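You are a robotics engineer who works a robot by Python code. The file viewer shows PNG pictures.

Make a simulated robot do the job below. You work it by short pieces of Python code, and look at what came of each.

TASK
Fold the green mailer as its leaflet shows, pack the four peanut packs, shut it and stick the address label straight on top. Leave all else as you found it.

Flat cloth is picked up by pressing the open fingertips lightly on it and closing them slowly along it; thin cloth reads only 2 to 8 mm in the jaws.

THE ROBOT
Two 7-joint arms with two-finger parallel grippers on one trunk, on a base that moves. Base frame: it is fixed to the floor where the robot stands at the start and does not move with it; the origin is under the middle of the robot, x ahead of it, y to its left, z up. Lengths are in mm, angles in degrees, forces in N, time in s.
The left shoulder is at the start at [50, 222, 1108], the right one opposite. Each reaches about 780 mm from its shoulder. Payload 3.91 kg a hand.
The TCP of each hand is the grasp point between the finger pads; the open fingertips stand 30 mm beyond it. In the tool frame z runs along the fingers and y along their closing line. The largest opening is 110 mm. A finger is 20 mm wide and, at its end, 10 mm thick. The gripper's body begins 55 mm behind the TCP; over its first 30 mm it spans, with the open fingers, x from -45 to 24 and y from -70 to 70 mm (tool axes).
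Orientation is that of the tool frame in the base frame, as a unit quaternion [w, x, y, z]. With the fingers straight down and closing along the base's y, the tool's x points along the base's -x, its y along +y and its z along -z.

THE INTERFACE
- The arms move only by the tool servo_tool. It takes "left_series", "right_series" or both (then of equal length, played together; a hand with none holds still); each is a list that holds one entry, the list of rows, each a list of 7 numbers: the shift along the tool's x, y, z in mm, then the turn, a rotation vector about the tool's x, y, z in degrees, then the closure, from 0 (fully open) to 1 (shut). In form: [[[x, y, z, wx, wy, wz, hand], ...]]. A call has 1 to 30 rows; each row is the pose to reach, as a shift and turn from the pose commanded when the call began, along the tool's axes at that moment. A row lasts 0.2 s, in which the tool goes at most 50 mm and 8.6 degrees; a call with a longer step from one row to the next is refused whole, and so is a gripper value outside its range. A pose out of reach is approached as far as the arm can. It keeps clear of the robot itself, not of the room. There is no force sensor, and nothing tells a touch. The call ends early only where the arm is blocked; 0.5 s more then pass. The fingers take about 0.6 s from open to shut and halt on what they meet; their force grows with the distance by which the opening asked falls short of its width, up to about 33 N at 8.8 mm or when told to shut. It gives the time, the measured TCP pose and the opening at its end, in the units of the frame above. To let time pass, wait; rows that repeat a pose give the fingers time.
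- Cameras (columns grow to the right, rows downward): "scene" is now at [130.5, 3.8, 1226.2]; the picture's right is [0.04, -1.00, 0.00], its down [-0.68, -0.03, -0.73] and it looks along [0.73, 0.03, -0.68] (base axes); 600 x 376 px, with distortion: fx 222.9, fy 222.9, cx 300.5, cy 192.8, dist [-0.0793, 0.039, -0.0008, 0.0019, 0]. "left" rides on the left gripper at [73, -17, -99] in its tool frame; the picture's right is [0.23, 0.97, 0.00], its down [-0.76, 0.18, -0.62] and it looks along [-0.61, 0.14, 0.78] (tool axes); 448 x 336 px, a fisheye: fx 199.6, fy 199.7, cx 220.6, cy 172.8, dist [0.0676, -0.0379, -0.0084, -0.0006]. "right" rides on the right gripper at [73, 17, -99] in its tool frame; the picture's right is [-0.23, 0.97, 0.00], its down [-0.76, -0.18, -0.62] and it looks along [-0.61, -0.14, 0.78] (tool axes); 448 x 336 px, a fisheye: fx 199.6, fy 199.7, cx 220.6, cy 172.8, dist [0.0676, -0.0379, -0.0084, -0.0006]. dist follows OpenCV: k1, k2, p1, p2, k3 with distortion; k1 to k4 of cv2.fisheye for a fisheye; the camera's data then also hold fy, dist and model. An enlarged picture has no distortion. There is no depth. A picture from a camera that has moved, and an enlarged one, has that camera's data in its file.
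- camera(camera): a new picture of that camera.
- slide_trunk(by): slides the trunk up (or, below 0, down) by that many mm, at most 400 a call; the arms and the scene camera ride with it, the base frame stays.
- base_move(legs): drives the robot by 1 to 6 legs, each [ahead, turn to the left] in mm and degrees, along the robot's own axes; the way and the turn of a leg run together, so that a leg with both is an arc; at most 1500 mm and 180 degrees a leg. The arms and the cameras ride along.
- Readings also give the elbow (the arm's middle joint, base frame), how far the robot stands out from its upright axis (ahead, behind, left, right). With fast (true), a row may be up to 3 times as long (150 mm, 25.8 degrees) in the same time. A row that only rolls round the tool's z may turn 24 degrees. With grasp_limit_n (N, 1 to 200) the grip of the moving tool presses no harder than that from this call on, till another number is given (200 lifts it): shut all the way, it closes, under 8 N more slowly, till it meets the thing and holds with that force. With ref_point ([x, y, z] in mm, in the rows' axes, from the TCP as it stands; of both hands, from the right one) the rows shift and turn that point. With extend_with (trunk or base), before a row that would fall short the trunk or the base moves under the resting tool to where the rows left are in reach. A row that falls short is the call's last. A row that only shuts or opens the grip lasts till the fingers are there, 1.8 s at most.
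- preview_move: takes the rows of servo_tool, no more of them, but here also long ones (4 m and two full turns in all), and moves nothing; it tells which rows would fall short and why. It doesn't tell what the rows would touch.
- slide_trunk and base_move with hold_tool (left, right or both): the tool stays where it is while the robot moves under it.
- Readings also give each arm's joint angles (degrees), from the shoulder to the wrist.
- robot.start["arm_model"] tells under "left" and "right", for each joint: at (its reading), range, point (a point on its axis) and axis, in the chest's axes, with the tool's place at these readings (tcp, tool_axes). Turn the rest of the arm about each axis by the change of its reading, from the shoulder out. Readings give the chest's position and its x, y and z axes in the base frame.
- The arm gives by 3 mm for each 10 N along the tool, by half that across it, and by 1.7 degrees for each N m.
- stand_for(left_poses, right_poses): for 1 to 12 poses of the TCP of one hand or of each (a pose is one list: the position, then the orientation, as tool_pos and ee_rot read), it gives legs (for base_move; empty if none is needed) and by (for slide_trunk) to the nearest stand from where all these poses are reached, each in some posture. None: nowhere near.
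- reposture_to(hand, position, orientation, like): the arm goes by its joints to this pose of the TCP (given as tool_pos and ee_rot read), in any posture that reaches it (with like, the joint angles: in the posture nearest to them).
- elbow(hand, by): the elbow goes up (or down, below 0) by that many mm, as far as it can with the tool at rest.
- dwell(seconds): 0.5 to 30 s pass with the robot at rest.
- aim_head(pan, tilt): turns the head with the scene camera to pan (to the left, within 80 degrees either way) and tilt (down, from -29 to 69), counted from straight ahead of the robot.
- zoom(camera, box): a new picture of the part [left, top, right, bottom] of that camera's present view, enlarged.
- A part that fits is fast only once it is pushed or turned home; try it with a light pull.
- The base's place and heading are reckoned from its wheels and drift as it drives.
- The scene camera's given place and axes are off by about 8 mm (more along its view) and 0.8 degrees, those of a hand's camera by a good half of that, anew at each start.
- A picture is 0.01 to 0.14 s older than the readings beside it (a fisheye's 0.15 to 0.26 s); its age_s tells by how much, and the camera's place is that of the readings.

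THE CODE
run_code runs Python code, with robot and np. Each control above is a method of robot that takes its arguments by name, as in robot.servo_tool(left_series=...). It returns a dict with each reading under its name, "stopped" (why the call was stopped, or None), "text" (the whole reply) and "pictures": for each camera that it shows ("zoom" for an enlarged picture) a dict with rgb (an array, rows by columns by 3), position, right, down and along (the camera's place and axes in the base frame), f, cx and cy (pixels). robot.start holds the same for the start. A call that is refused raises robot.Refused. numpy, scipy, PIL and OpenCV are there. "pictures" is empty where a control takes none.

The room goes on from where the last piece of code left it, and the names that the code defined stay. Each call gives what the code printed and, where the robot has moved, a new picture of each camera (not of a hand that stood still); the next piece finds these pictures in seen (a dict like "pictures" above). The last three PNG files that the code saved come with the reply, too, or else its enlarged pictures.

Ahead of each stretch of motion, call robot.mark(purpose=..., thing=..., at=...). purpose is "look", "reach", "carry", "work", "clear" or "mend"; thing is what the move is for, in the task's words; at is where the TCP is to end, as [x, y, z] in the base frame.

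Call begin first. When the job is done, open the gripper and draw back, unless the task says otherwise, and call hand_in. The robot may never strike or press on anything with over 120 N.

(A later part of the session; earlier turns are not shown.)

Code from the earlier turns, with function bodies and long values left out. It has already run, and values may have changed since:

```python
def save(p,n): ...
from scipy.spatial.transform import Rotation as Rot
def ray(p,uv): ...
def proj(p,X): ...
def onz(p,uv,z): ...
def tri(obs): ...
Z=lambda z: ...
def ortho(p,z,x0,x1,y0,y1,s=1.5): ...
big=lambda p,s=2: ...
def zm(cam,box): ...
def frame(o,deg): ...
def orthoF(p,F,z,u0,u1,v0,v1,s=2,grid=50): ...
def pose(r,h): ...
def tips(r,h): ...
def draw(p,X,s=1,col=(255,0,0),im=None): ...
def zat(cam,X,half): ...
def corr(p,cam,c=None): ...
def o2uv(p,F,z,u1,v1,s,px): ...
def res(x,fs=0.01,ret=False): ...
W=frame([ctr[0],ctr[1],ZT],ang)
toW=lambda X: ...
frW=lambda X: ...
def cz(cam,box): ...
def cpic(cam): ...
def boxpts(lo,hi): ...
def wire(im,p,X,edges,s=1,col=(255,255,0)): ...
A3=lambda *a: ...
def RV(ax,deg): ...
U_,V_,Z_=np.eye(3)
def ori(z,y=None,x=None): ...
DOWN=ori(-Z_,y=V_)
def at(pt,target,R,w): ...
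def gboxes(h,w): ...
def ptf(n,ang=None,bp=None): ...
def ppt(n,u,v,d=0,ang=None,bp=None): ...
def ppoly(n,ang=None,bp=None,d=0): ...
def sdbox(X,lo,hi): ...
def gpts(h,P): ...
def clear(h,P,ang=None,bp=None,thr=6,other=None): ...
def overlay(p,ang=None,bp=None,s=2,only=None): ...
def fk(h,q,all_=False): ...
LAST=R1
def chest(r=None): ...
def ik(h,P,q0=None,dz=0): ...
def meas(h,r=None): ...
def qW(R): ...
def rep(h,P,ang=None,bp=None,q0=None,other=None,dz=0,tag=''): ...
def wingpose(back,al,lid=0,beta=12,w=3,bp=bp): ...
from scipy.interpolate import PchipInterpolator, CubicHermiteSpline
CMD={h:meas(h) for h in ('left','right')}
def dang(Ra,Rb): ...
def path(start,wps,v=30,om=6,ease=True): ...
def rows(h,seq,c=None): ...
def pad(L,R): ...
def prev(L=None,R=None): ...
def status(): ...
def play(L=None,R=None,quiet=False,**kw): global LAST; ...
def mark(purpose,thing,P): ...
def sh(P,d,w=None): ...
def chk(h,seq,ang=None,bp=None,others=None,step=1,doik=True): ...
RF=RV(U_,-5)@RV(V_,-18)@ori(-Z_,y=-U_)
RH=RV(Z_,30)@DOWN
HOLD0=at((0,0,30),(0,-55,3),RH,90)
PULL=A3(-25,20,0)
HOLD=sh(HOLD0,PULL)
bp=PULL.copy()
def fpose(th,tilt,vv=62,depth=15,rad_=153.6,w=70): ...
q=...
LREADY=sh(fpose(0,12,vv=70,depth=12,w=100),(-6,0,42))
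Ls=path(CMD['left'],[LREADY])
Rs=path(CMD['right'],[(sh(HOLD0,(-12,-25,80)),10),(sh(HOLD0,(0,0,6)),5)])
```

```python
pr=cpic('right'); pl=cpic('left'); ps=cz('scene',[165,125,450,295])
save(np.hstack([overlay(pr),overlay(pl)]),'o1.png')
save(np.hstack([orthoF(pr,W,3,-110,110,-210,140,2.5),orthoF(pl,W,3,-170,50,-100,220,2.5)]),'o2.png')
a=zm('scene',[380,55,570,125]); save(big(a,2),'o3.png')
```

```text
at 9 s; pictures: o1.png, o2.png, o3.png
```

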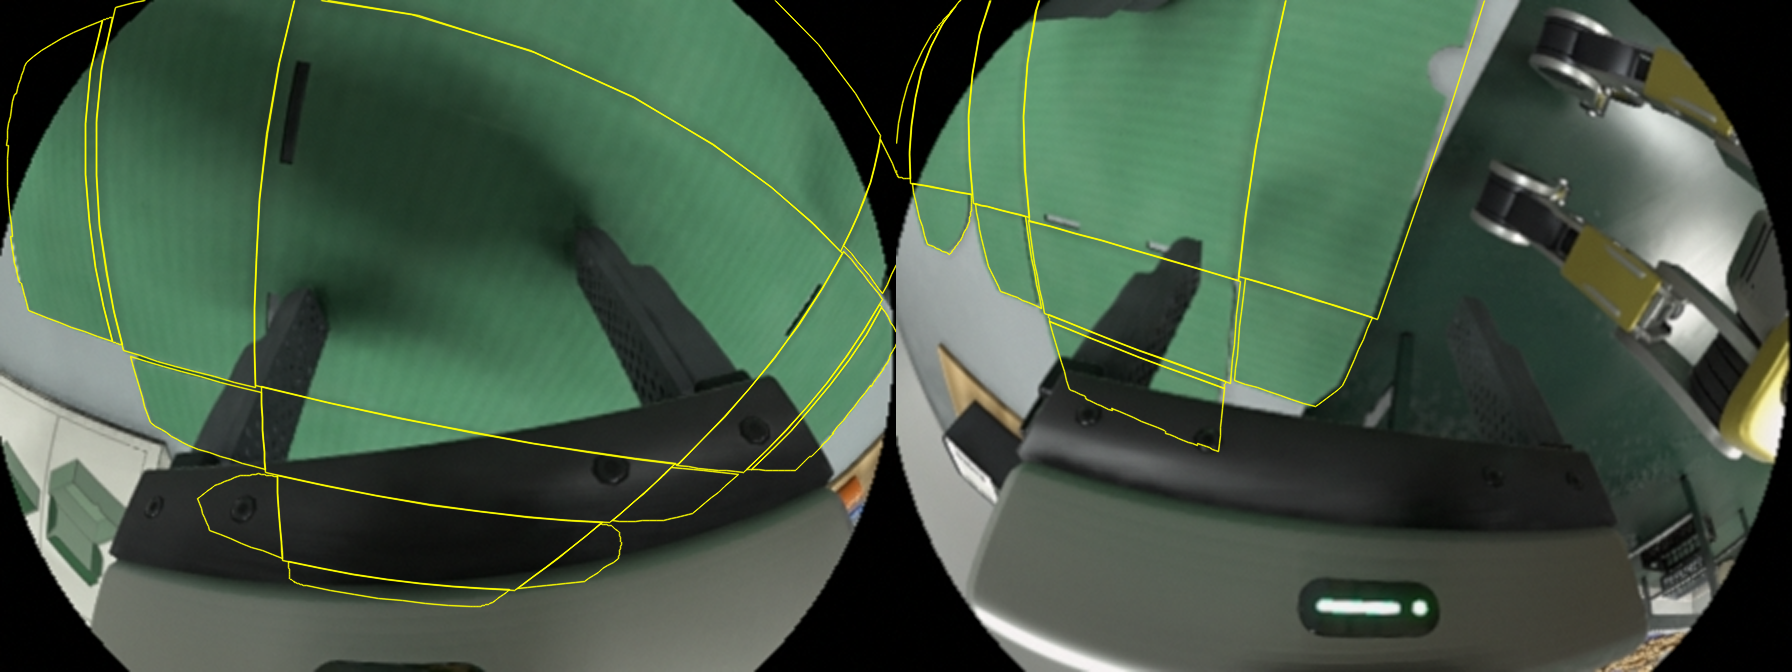

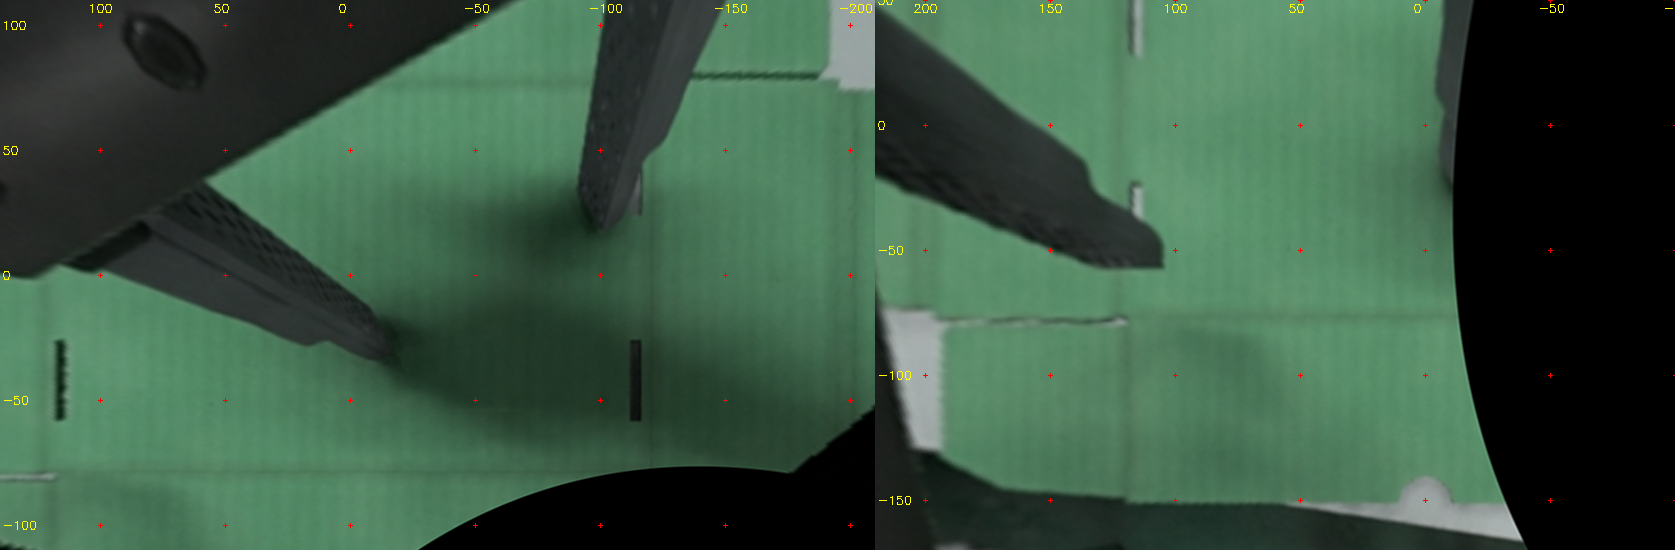

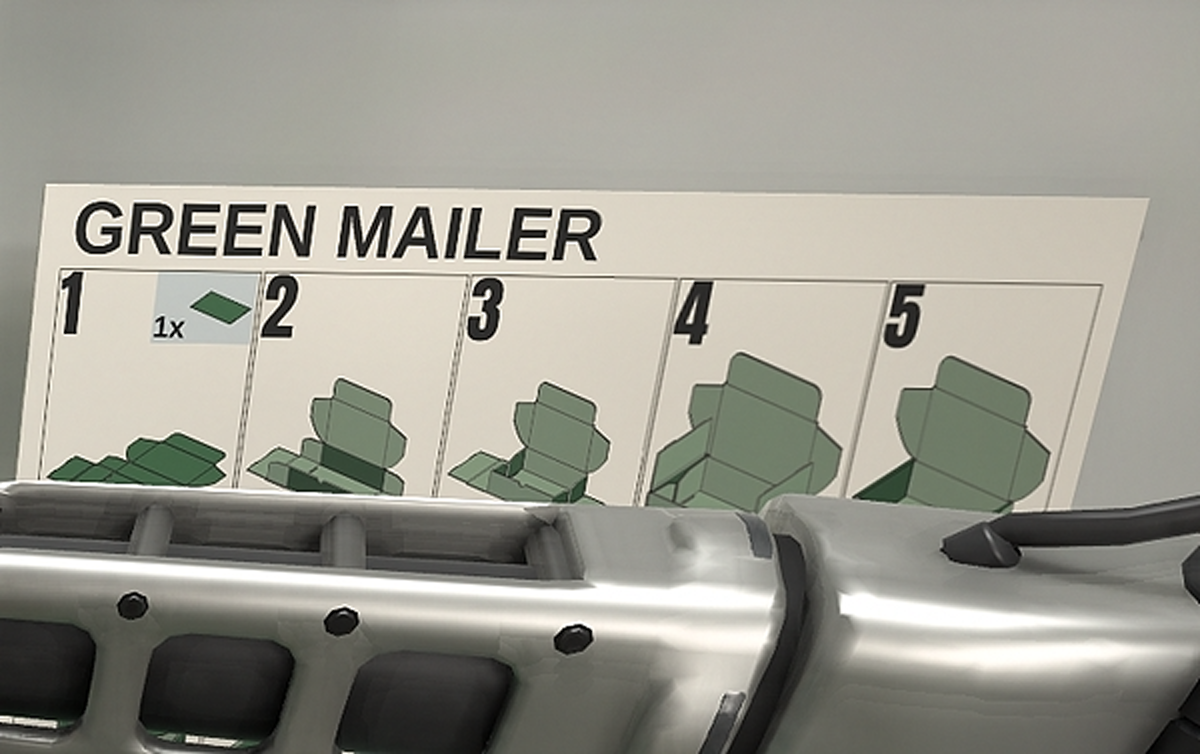

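```python
def gboxes(h,w):
    s=-1 if h=='left' else 1; a=w/2
    return [('tip+',(-10,a,3),(10,a+10,30)),('tip-',(-10,-a-10,3),(10,-a,30)),('fin+',(-10,a,-55),(10,a+15,3)),('fin-',(-10,-a-15,-55),(10,-a,3)),
     ('body',(-45,-58,-102),(25,58,-55)),('neck',(-38,-38,-145),(38,38,-102)),('wrist',(-45,-45,-235),(45,45,-145)),('cam',(40,s*17-18,-135),(98,s*17+18,-86))]
mark('work','green mailer',HOLD0)
r=play(R=path(CMD['right'],[(sh(HOLD0,(0,0,-5)),4)]))
```

```text
left tcp [-139.8   89.9   71.6] err [-0.3 -0.1  1.6] rot [-0.1  0.  -0.1] w 100.0/100.0 q [ 105.   36. -105.  135.  -98.   79.   10.]
right tcp [  1.7 -56.3  32.9] err [ 1.7 -1.3  4.9] rot [ 0.   0.  -0.1] w 90.4/90.0 q [  90.   20.  -97.   88.  -90.   83. -142.]
chest [-461.3   -5.6  259.4] t 9.7
at 10 s; pictures: scene, right
```

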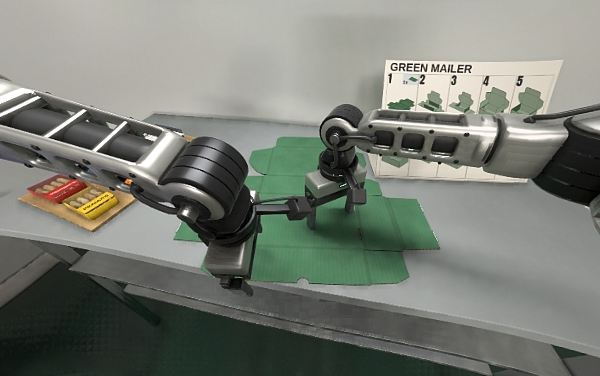

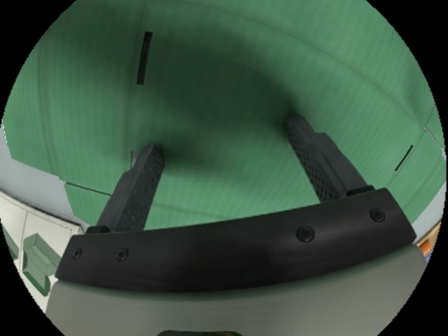

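```python
mark('carry','green mailer',HOLD)
r=play(R=path(CMD['right'],[(sh(HOLD0,(-5,4,-3.5)),2),(sh(HOLD,(0,0,-3.5)),4),(sh(HOLD,(0,0,-6.5)),2)]))
pr=cpic('right'); pl=cpic('left')
Wb=lambda bp:(frW((bp[0],bp[1],0)),W[1]@RV(Z_,bp[2]))
save(np.hstack([orthoF(pr,Wb(PULL),3,-110,110,-210,140,2.5),orthoF(pl,Wb(PULL),3,-170,50,-100,220,2.5)]),'o2.png')
```

```text
left tcp [-139.9   89.9   71.8] err [-0.4 -0.1  1.8] rot [-0.1  0.  -0.1] w 100.0/100.0 q [ 105.   36. -105.  135.  -98.   79.   10.]
right tcp [-24.3 -35.7  32.8] err [ 0.7 -0.7  6.3] rot [ 0.1 -0.3 -0.1] w 90.4/90.0 q [  90.   18.  -97.   92.  -90.   83. -136.]
chest [-461.3   -5.7  259.4] t 11.5
at 12 s; pictures: scene, right, o2.png
```

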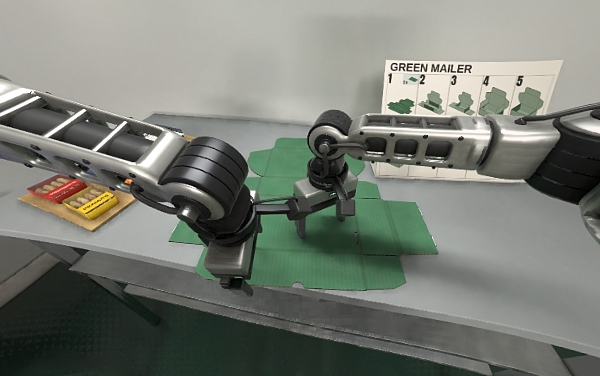

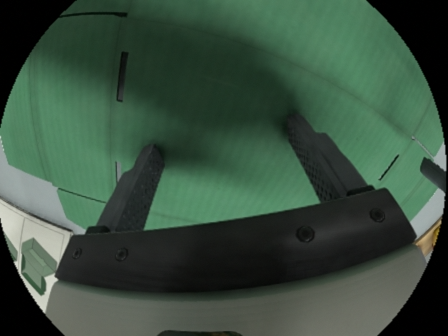

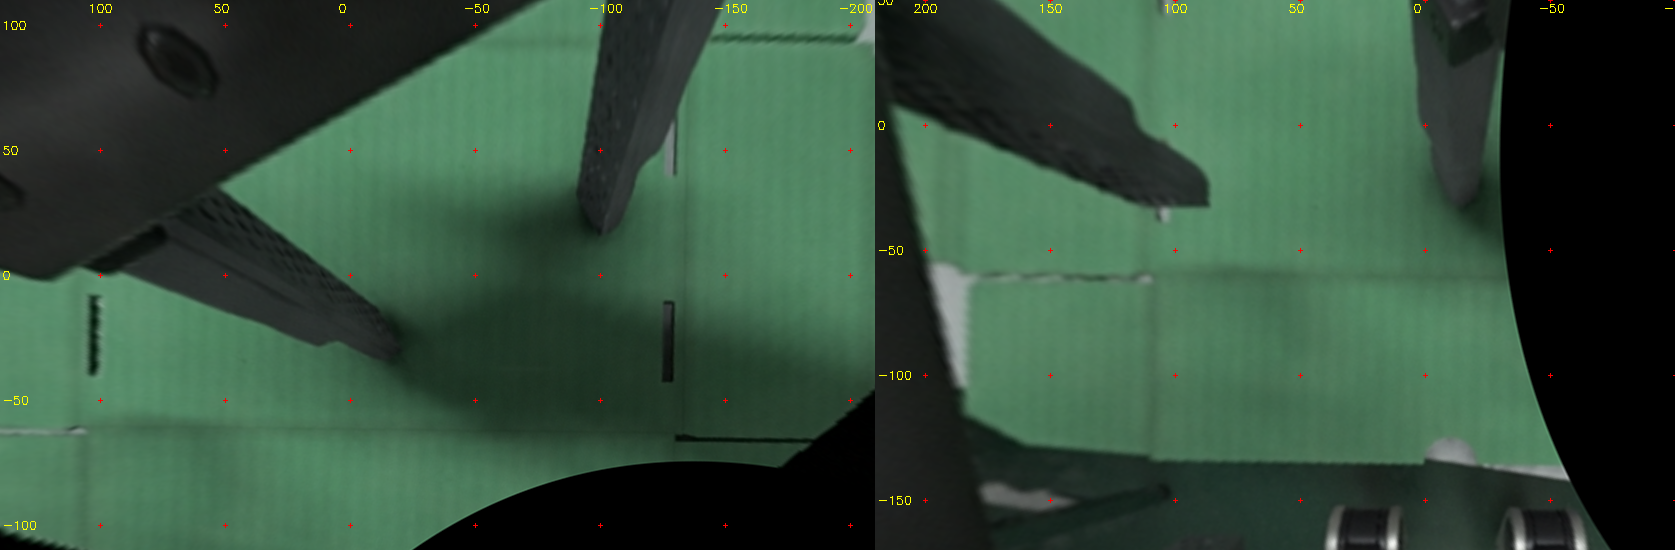

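```python
BP=A3(-8.5,6.5,-0.6); bp=BP
def fpose(th,tilt,vv=92,depth=12,r=75,w=100):
    R=RV(V_,-tilt)@ori(-Z_,y=-U_)
    return at((0,w/2,30-depth),ppt('front',-78.6-r,vv,-1.5,{'front':th}),R,w)
Ls=path(CMD['left'],[(sh(fpose(0,13,depth=12),(-6,0,0)),5),(fpose(0,13,r=73),3)])
Ls2=path(Ls[-1],[(fpose(t,13,r=73-t/30),1) for t in range(4,31,4)])
print(clear('left',Ls[-1],other=meas('right')))
mark('work','green mailer: front wall',Ls2[-1])
play(Ls); play(Ls2)
pl=cz('left',[150,60,380,260]); save(overlay(pl,{'front':28}),'o1.png')
```

```text
{'tip+/front': -3.2, 'tip+/table': -13.9, 'hand': 24.4}
left tcp [-115.5   99.7   30.2] err [-1.1 -0.4  1.4] rot [ 0.  -0.  -0.1] w 100.4/100.0 q [ 100.   37. -110.  131. -107.   75.    7.]
right tcp [-24.4 -35.3  32.8] err [ 0.6 -0.3  6.3] rot [ 0.1 -0.3 -0.1] w 90.5/90.0 q [  90.   18.  -97.   92.  -90.   83. -136.]
chest [-461.5   -5.6  259.3] t 14.0
left tcp [-107.2  101.3   61.5] err [-1.4  1.3 -1.3] rot [ 0.1  0.2 -0.2] w 100.9/100.0 q [ 103.   38. -106.  130. -100.   78.    3.]
right tcp [-23.4 -34.1  33.8] err [1.6 0.9 7.3] rot [ 0.2 -0.4 -0.4] w 90.7/90.0 q [  90.   18.  -97.   92.  -90.   83. -136.]
chest [-461.3   -5.2  259.3] t 15.7
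at 16 s; pictures: scene, left, o1.png
```

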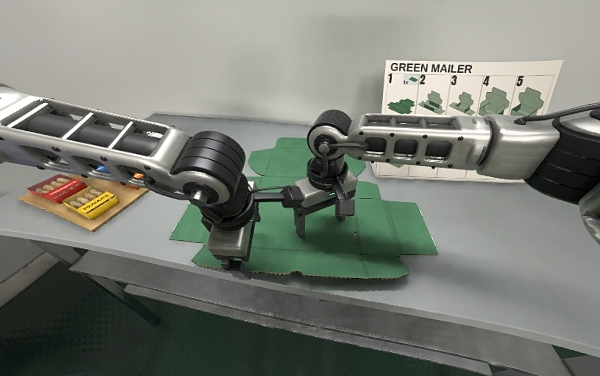

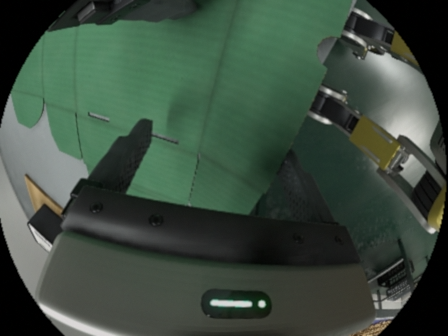

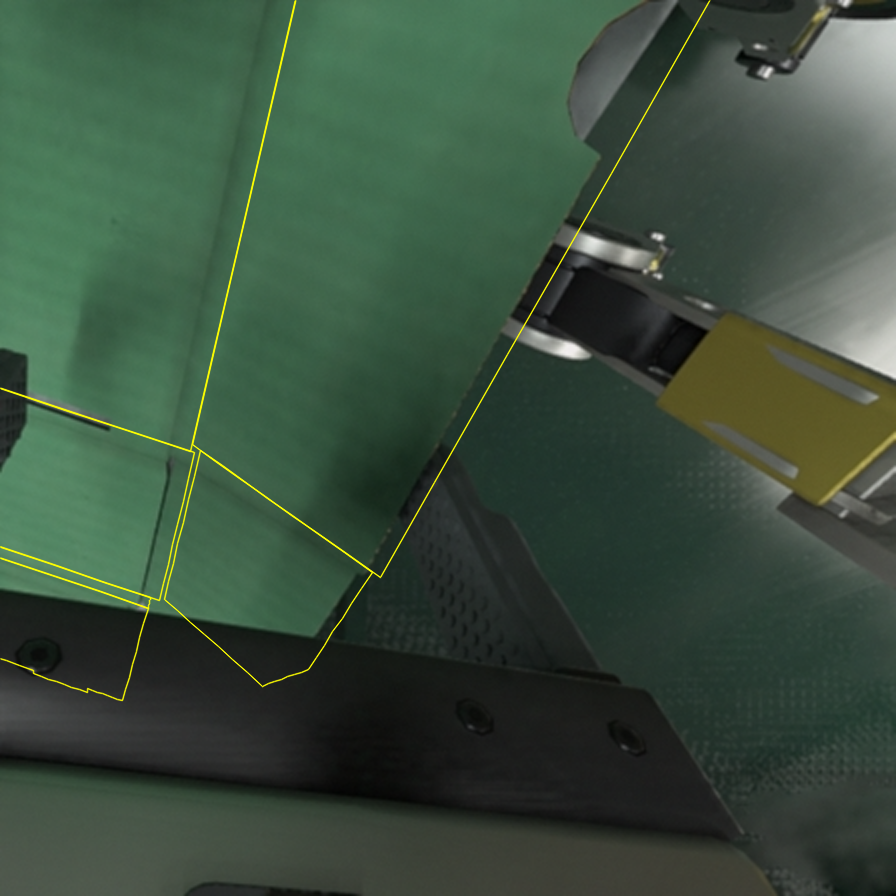

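```python
ps=cz('scene',[165,170,450,300]); save(overlay(ps,{'front':28},s=2.5),'o1.png')
pr=cpic('right'); pl=cpic('left')
save(np.hstack([overlay(pr,{'front':28}),overlay(pl,{'front':28})]),'o2.png')
save(big(ps,2.5),'o3.png')
```

```text
at 16 s; pictures: o1.png, o2.png, o3.png
```

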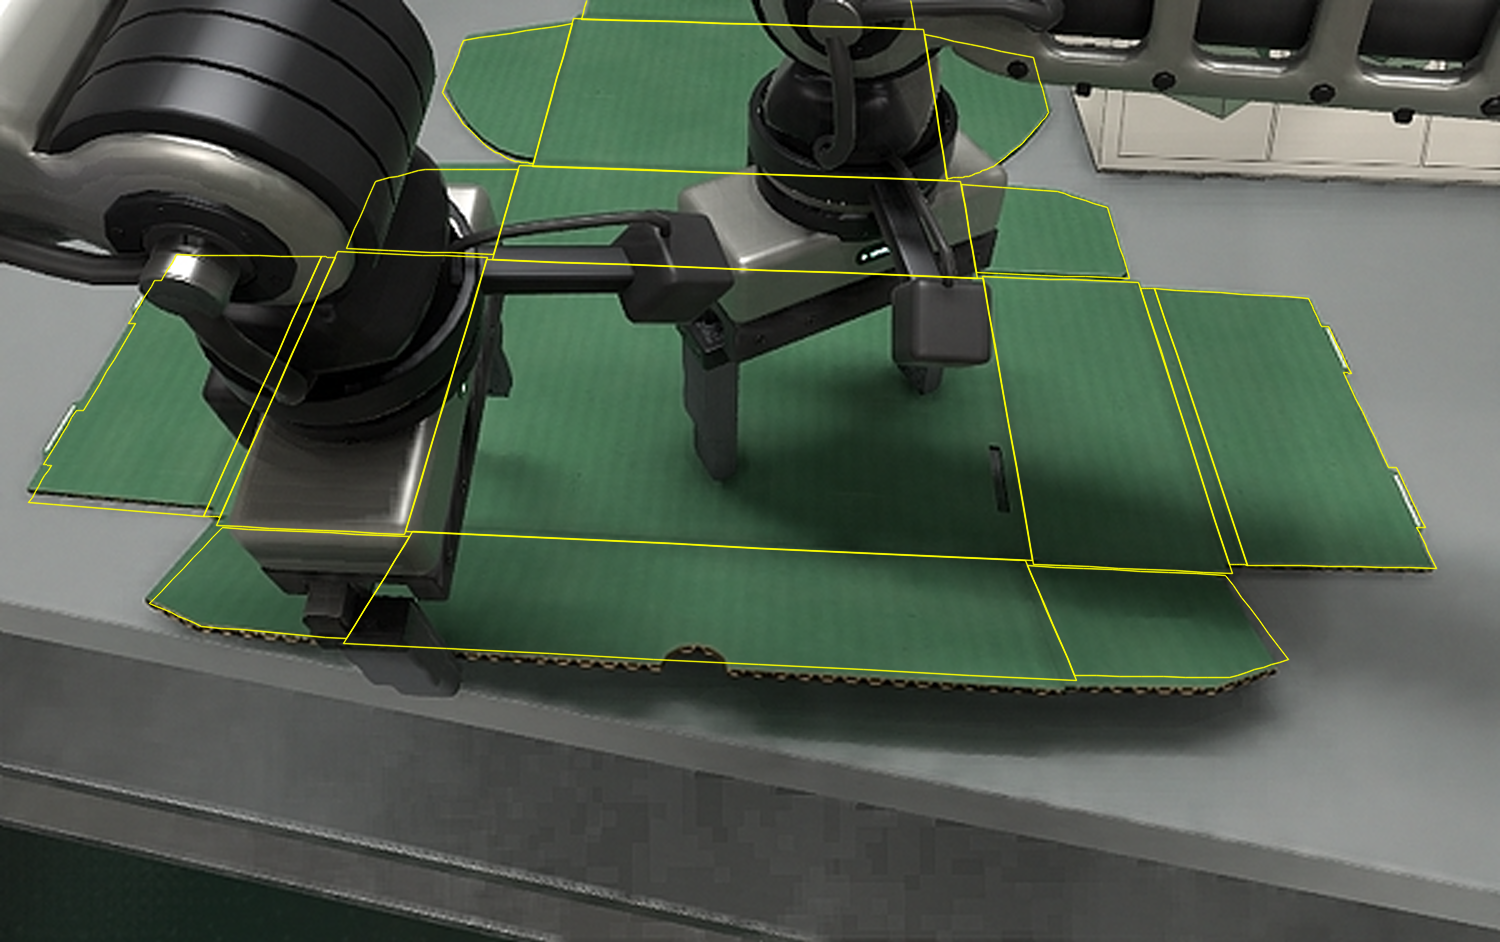

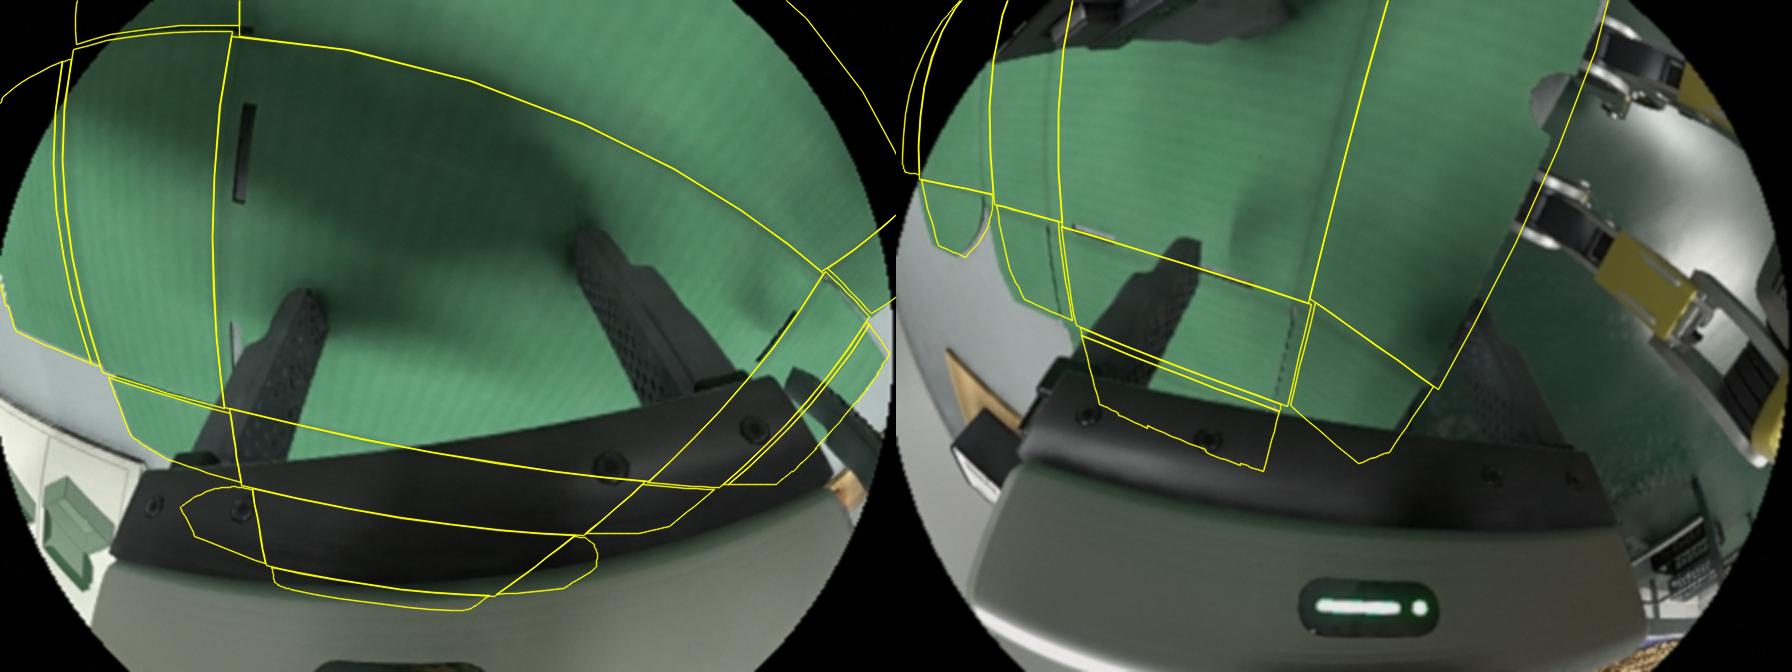

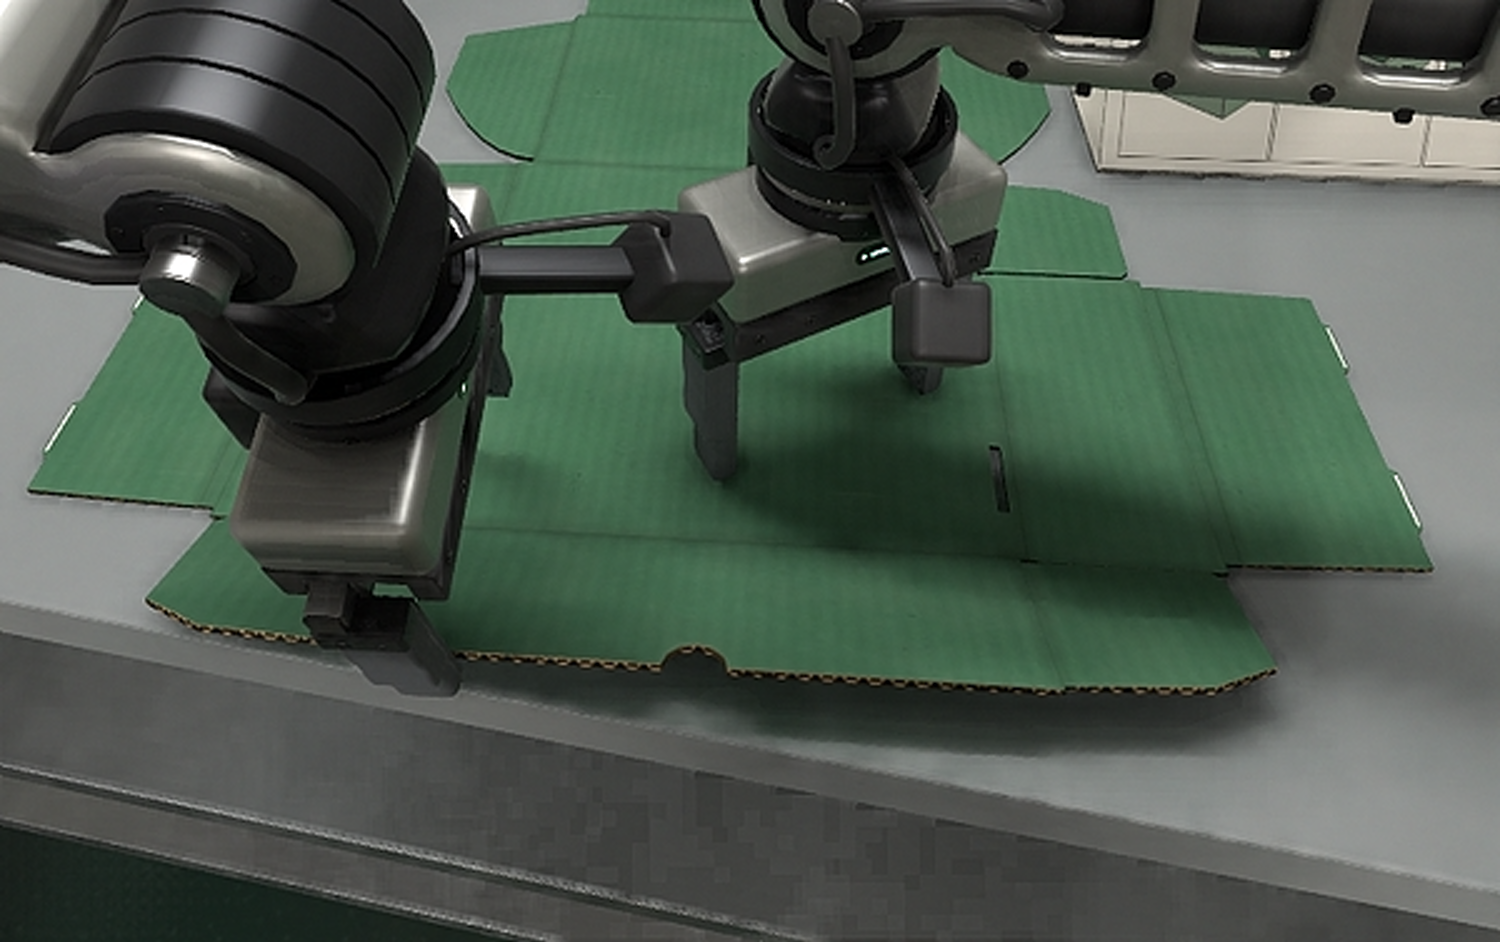

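```python
BP=A3(-7.5,6.5,-1.0)
Ls=path(CMD['left'],[(fpose(40,16,depth=11,r=72.5),3),(fpose(55,20,depth=11,r=72),3),(fpose(68,22,depth=11,r=72,w=80),3)])
Rs=path(CMD['right'],[(sh(HOLD,(0,0,-11.5)),3)])
chk('left',Ls,{'front':60},others=[meas('right')],step=3)
prev(Ls,Rs)
mark('work','green mailer: front wall',Ls[-1])
play(Ls,Rs)
ps=cz('scene',[165,170,450,300]); save(overlay(ps,{'front':66},s=2.5),'o1.png')
```

```text
0 tcp [-104.2  100.3   66.8] q [ 104.   38. -106.  130. -100.   78.    3.] err 0.0 {'hand': 21.9}
3 tcp [-94.2 100.8  84.8] q [ 106.   38. -105.  130. -101.   79.    4.] err 0.0 {'hand': 18.4}
6 tcp [-84.7 100.5  97.3] q [ 107.   38. -104.  130. -103.   79.    4.] err 0.0 {'tip+/front': 0.2, 'hand': 19.7}
8 tcp [-82.9 100.4 100.3] q [ 108.   38. -104.  130. -104.   80.    4.] err 0.0 {'tip+/front': -4.0, 'hand': 20.0}
PREVIEW every row is in reach
left tcp [-83.7 100.4 100.4] err [-0.9  0.   0.1] rot [-0.1  0.3 -0.1] w 80.8/80.0 q [ 108.   38. -105.  131. -103.   79.    4.]
right tcp [-23.1 -33.8  33.7] err [ 1.9  1.2 12.2] rot [ 0.3 -0.4 -0.5] w 90.7/90.0 q [  90.   18.  -97.   92.  -90.   83. -136.]
chest [-461.9   -6.4  259.9] t 17.9
at 18 s; pictures: scene, left, o1.png
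```

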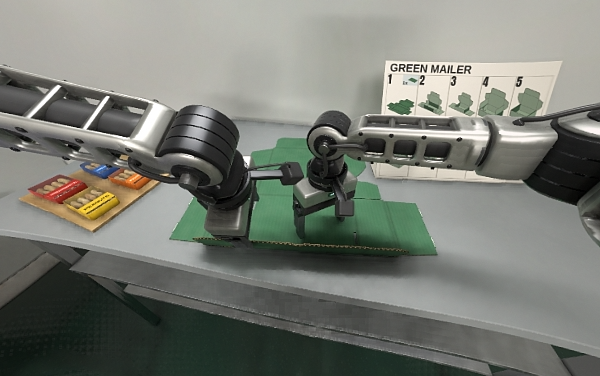

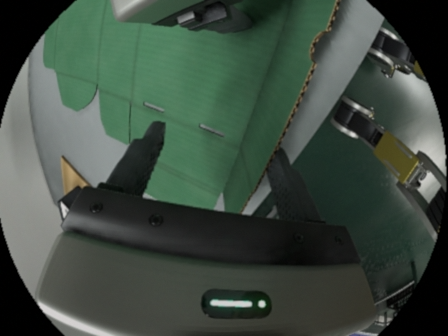

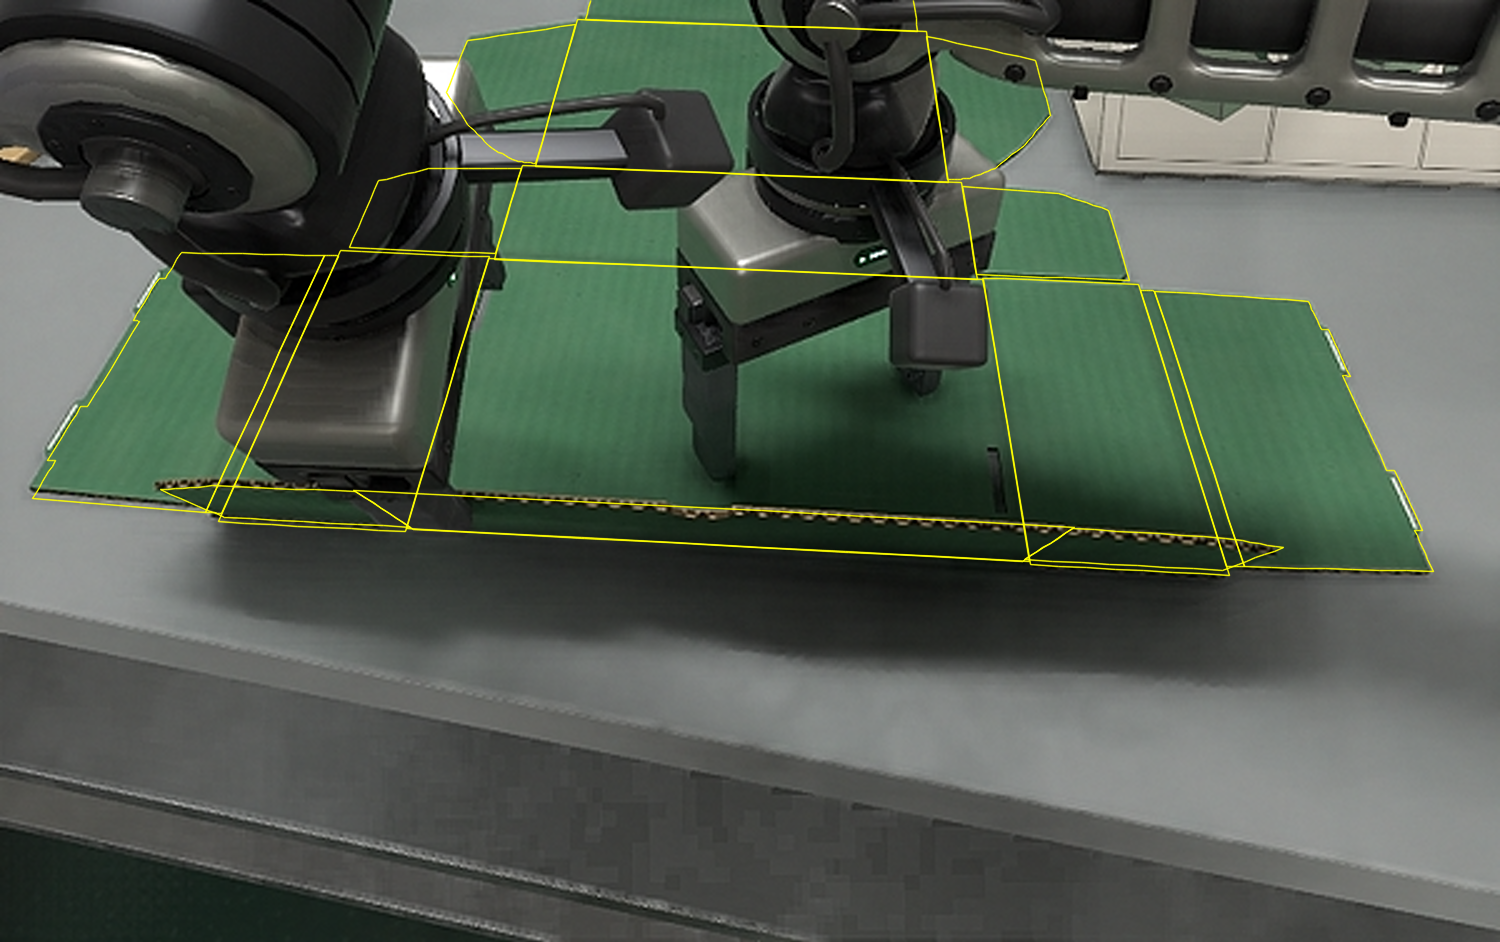

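```python
f2=lambda th,w=40,r=62:fpose(th,22,depth=0,r=r,w=w)
Ls=path(CMD['left'],[(f2(85,60),3),(f2(100,45),2),(f2(111,40),2)])
chk('left',Ls,{'front':111},others=[meas('right')],step=3)
Ls2=path(Ls[-1],[(f2(95,45),2),(f2(72,50,r=66),3)])
mark('work','green mailer: front wall',Ls[-1])
play(Ls)
ps=cz('scene',[165,170,450,300]); save(overlay(ps,{'front':110},s=2),'o1.png')
play(Ls2)
ps=cz('scene',[165,170,450,300]); save(overlay(ps,{'front':90},s=2),'o2.png')
```

```text
0 tcp [-81.3 100.3 101.1] q [ 108.   38. -105.  130. -103.   79.    4.] err 0.0 {'hand': 19.8}
3 tcp [-70.5  99.8 101.1] q [ 108.   38. -105.  128. -103.   78.    2.] err 0.0 {'hand': 18.2}
6 tcp [-56.4  99.5  95.2] q [ 107.   37. -106.  125. -104.   77.    0.] err 0.0 {'tip+/front': 0.9, 'hand': 8.9}
left tcp [-57.3  99.6  97.5] err [-0.9  0.1  2.3] rot [-0.  -0.2 -0.1] w 40.6/40.0 q [ 107.   38. -105.  125. -104.   78.    0.]
right tcp [-23.1 -33.8  33.7] err [ 1.9  1.2 12.2] rot [ 0.3 -0.5 -0.5] w 90.7/90.0 q [  90.   18.  -97.   92.  -90.   83. -136.]
chest [-462.3   -6.4  259.9] t 19.9
left tcp [-94.7  99.4 102.5] err [-0.4 -0.8  1.5] rot [-0.1  0.1 -0.2] w 50.5/50.0 q [ 109.   38. -105.  133. -102.   80.    6.]
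right tcp [-23.1 -33.8  33.7] err [ 1.9  1.2 12.2] rot [ 0.3 -0.4 -0.5] w 90.7/90.0 q [  90.   18.  -97.   92.  -90.   83. -136.]
chest [-461.9   -6.9  258.3] t 21.5
at 21 s; pictures: scene, left, o1.png, o2.png
```

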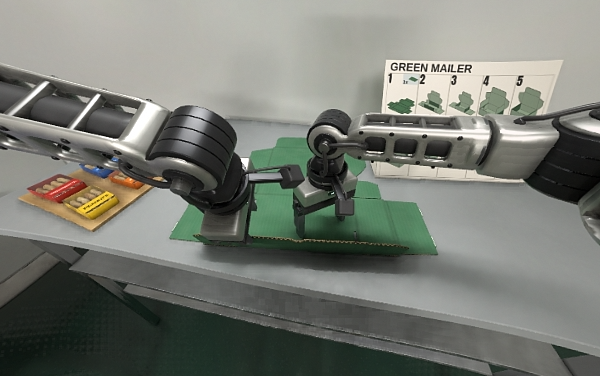

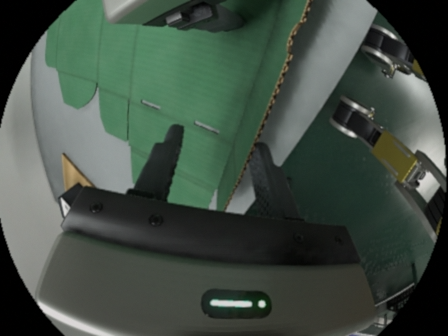

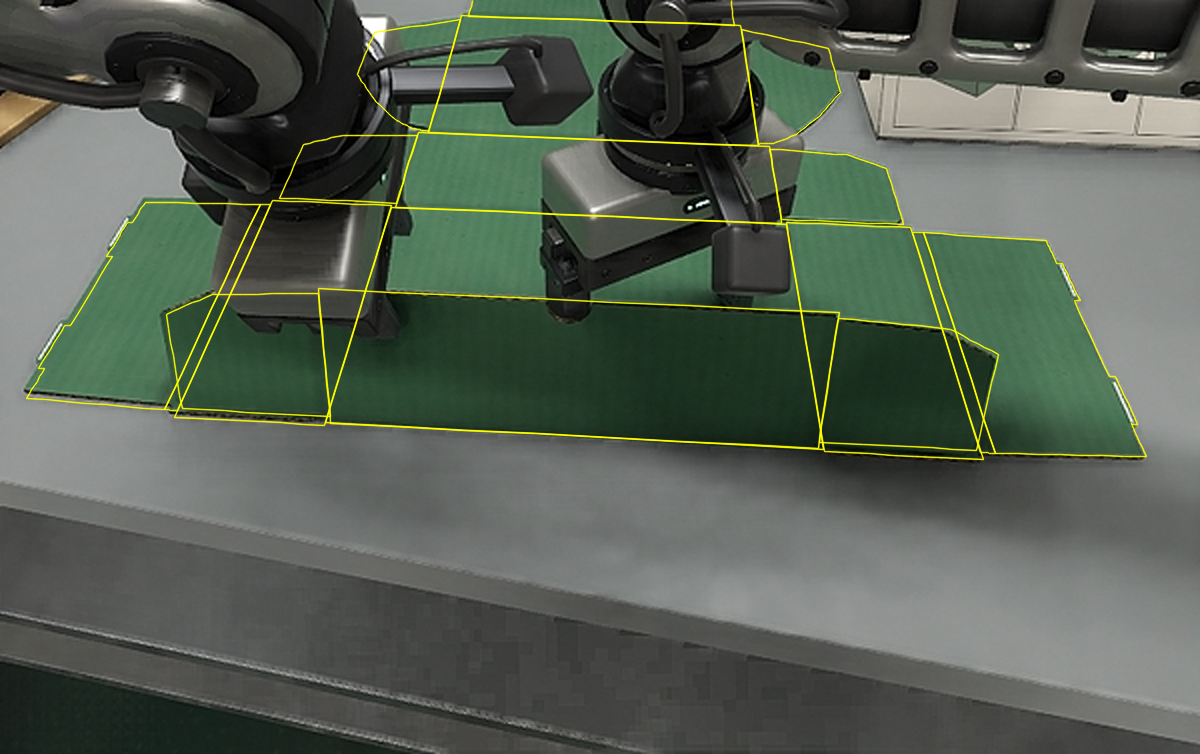

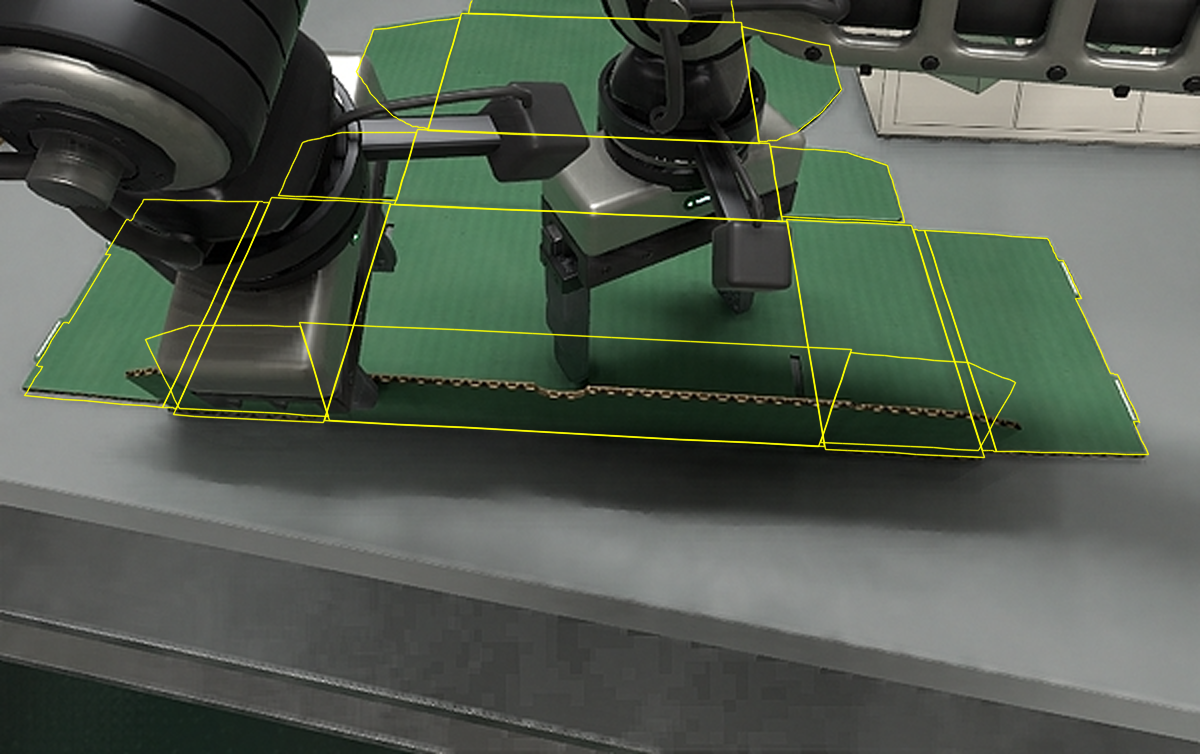

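```python
Ls=path(CMD['left'],[(fpose(45,18,depth=8,r=82,w=80),5)])
chk('left',Ls,{'front':50},others=[meas('right')],step=3)
mark('clear','green mailer: front wall',Ls[-1])
play(Ls)
ps=cz('scene',[165,170,450,300]); save(overlay(ps,{'front':55},s=2.5),'o2.png')
pl=cpic('left'); save(overlay(pl,{'front':55}),'o1.png')
```

```text
0 tcp [-97.  100.3  99.6] q [ 109.   38. -105.  133. -103.   80.    6.] err 0.0 {'hand': 22.4}
3 tcp [-110.2  100.8   92.8] q [ 108.   38. -105.  134. -101.   79.    7.] err 0.0 {'tip+/front': 4.5, 'hand': 28.3}
4 tcp [-112.3  100.9   91.7] q [ 108.   38. -105.  134. -100.   79.    7.] err 0.0 {'hand': 29.3}
left tcp [-111.9  100.6   91.9] err [ 0.4 -0.3  0.2] rot [-0.1 -0.1 -0. ] w 79.8/80.0 q [ 108.   38. -104.  134. -100.   80.    7.]
right tcp [-23.1 -33.8  33.7] err [ 1.9  1.2 12.2] rot [ 0.3 -0.4 -0.5] w 90.7/90.0 q [  90.   18.  -97.   92.  -90.   83. -136.]
chest [-461.9   -6.9  258.3] t 23.0
at 23 s; pictures: scene, left, o2.png, o1.png
```

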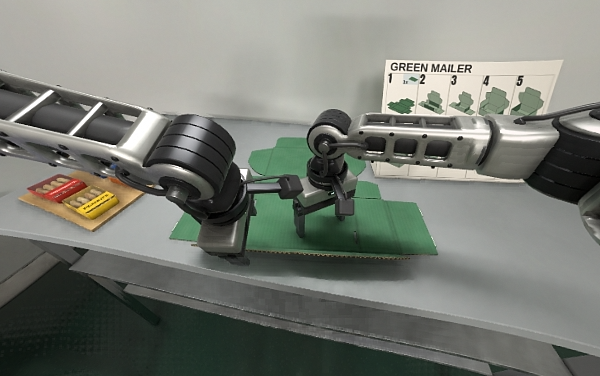

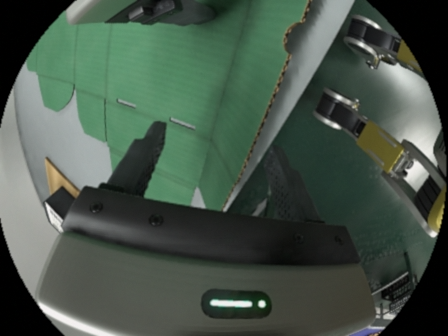

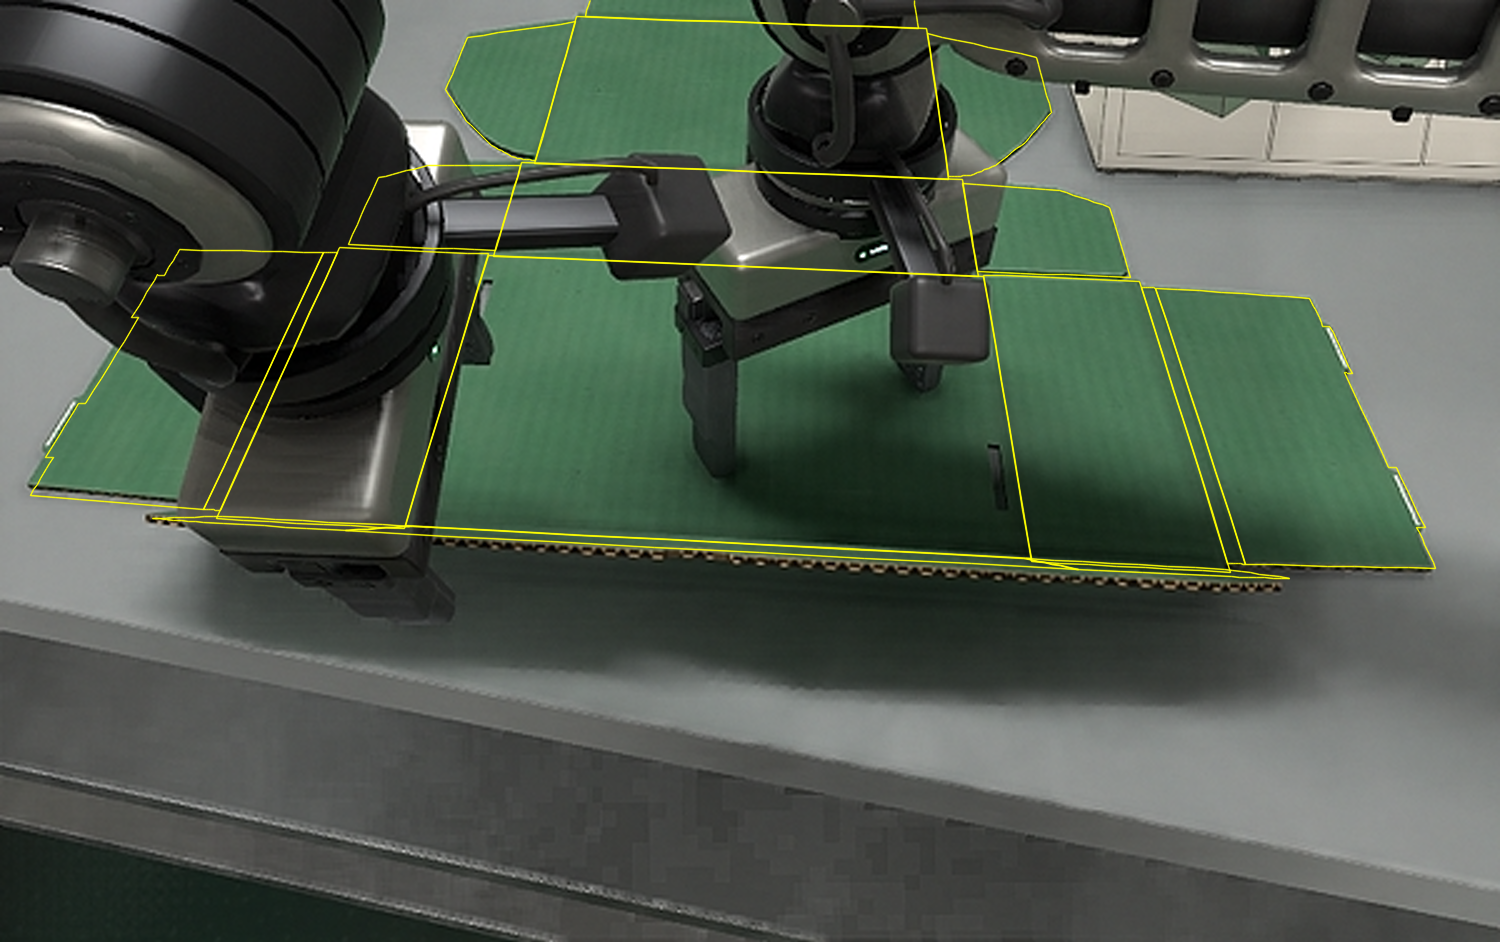

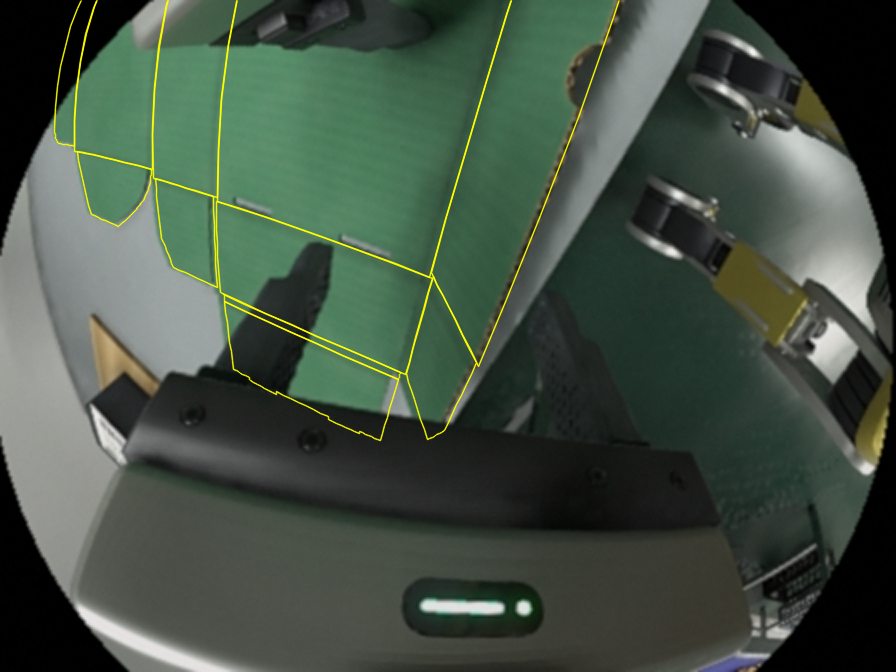

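```python
a=cz('scene',[165,205,225,260]); b=cz('scene',[385,215,445,270]); c_=cz('scene',[240,130,400,200])
save(np.vstack([np.hstack([overlay(a,{'front':50},s=1.3),overlay(b,{'front':50},s=1.3)]),np.hstack([big(a,1.3),big(b,1.3)])]),'o1.png')
pr=cpic('right'); pl=cz('left',[20,20,240,240])
save(np.hstack([orthoF(pr,Wb(BP),3,-110,110,-210,140,2.5),orthoF(pl,Wb(BP),3,-90,130,-40,280,2.5)]),'o2.png')
save(orthoF(cz('scene',[165,125,450,295]),Wb(BP),3,-130,400,-310,310,2),'o3.png')
```

```text
at 23 s; pictures: o1.png, o2.png, o3.png
```

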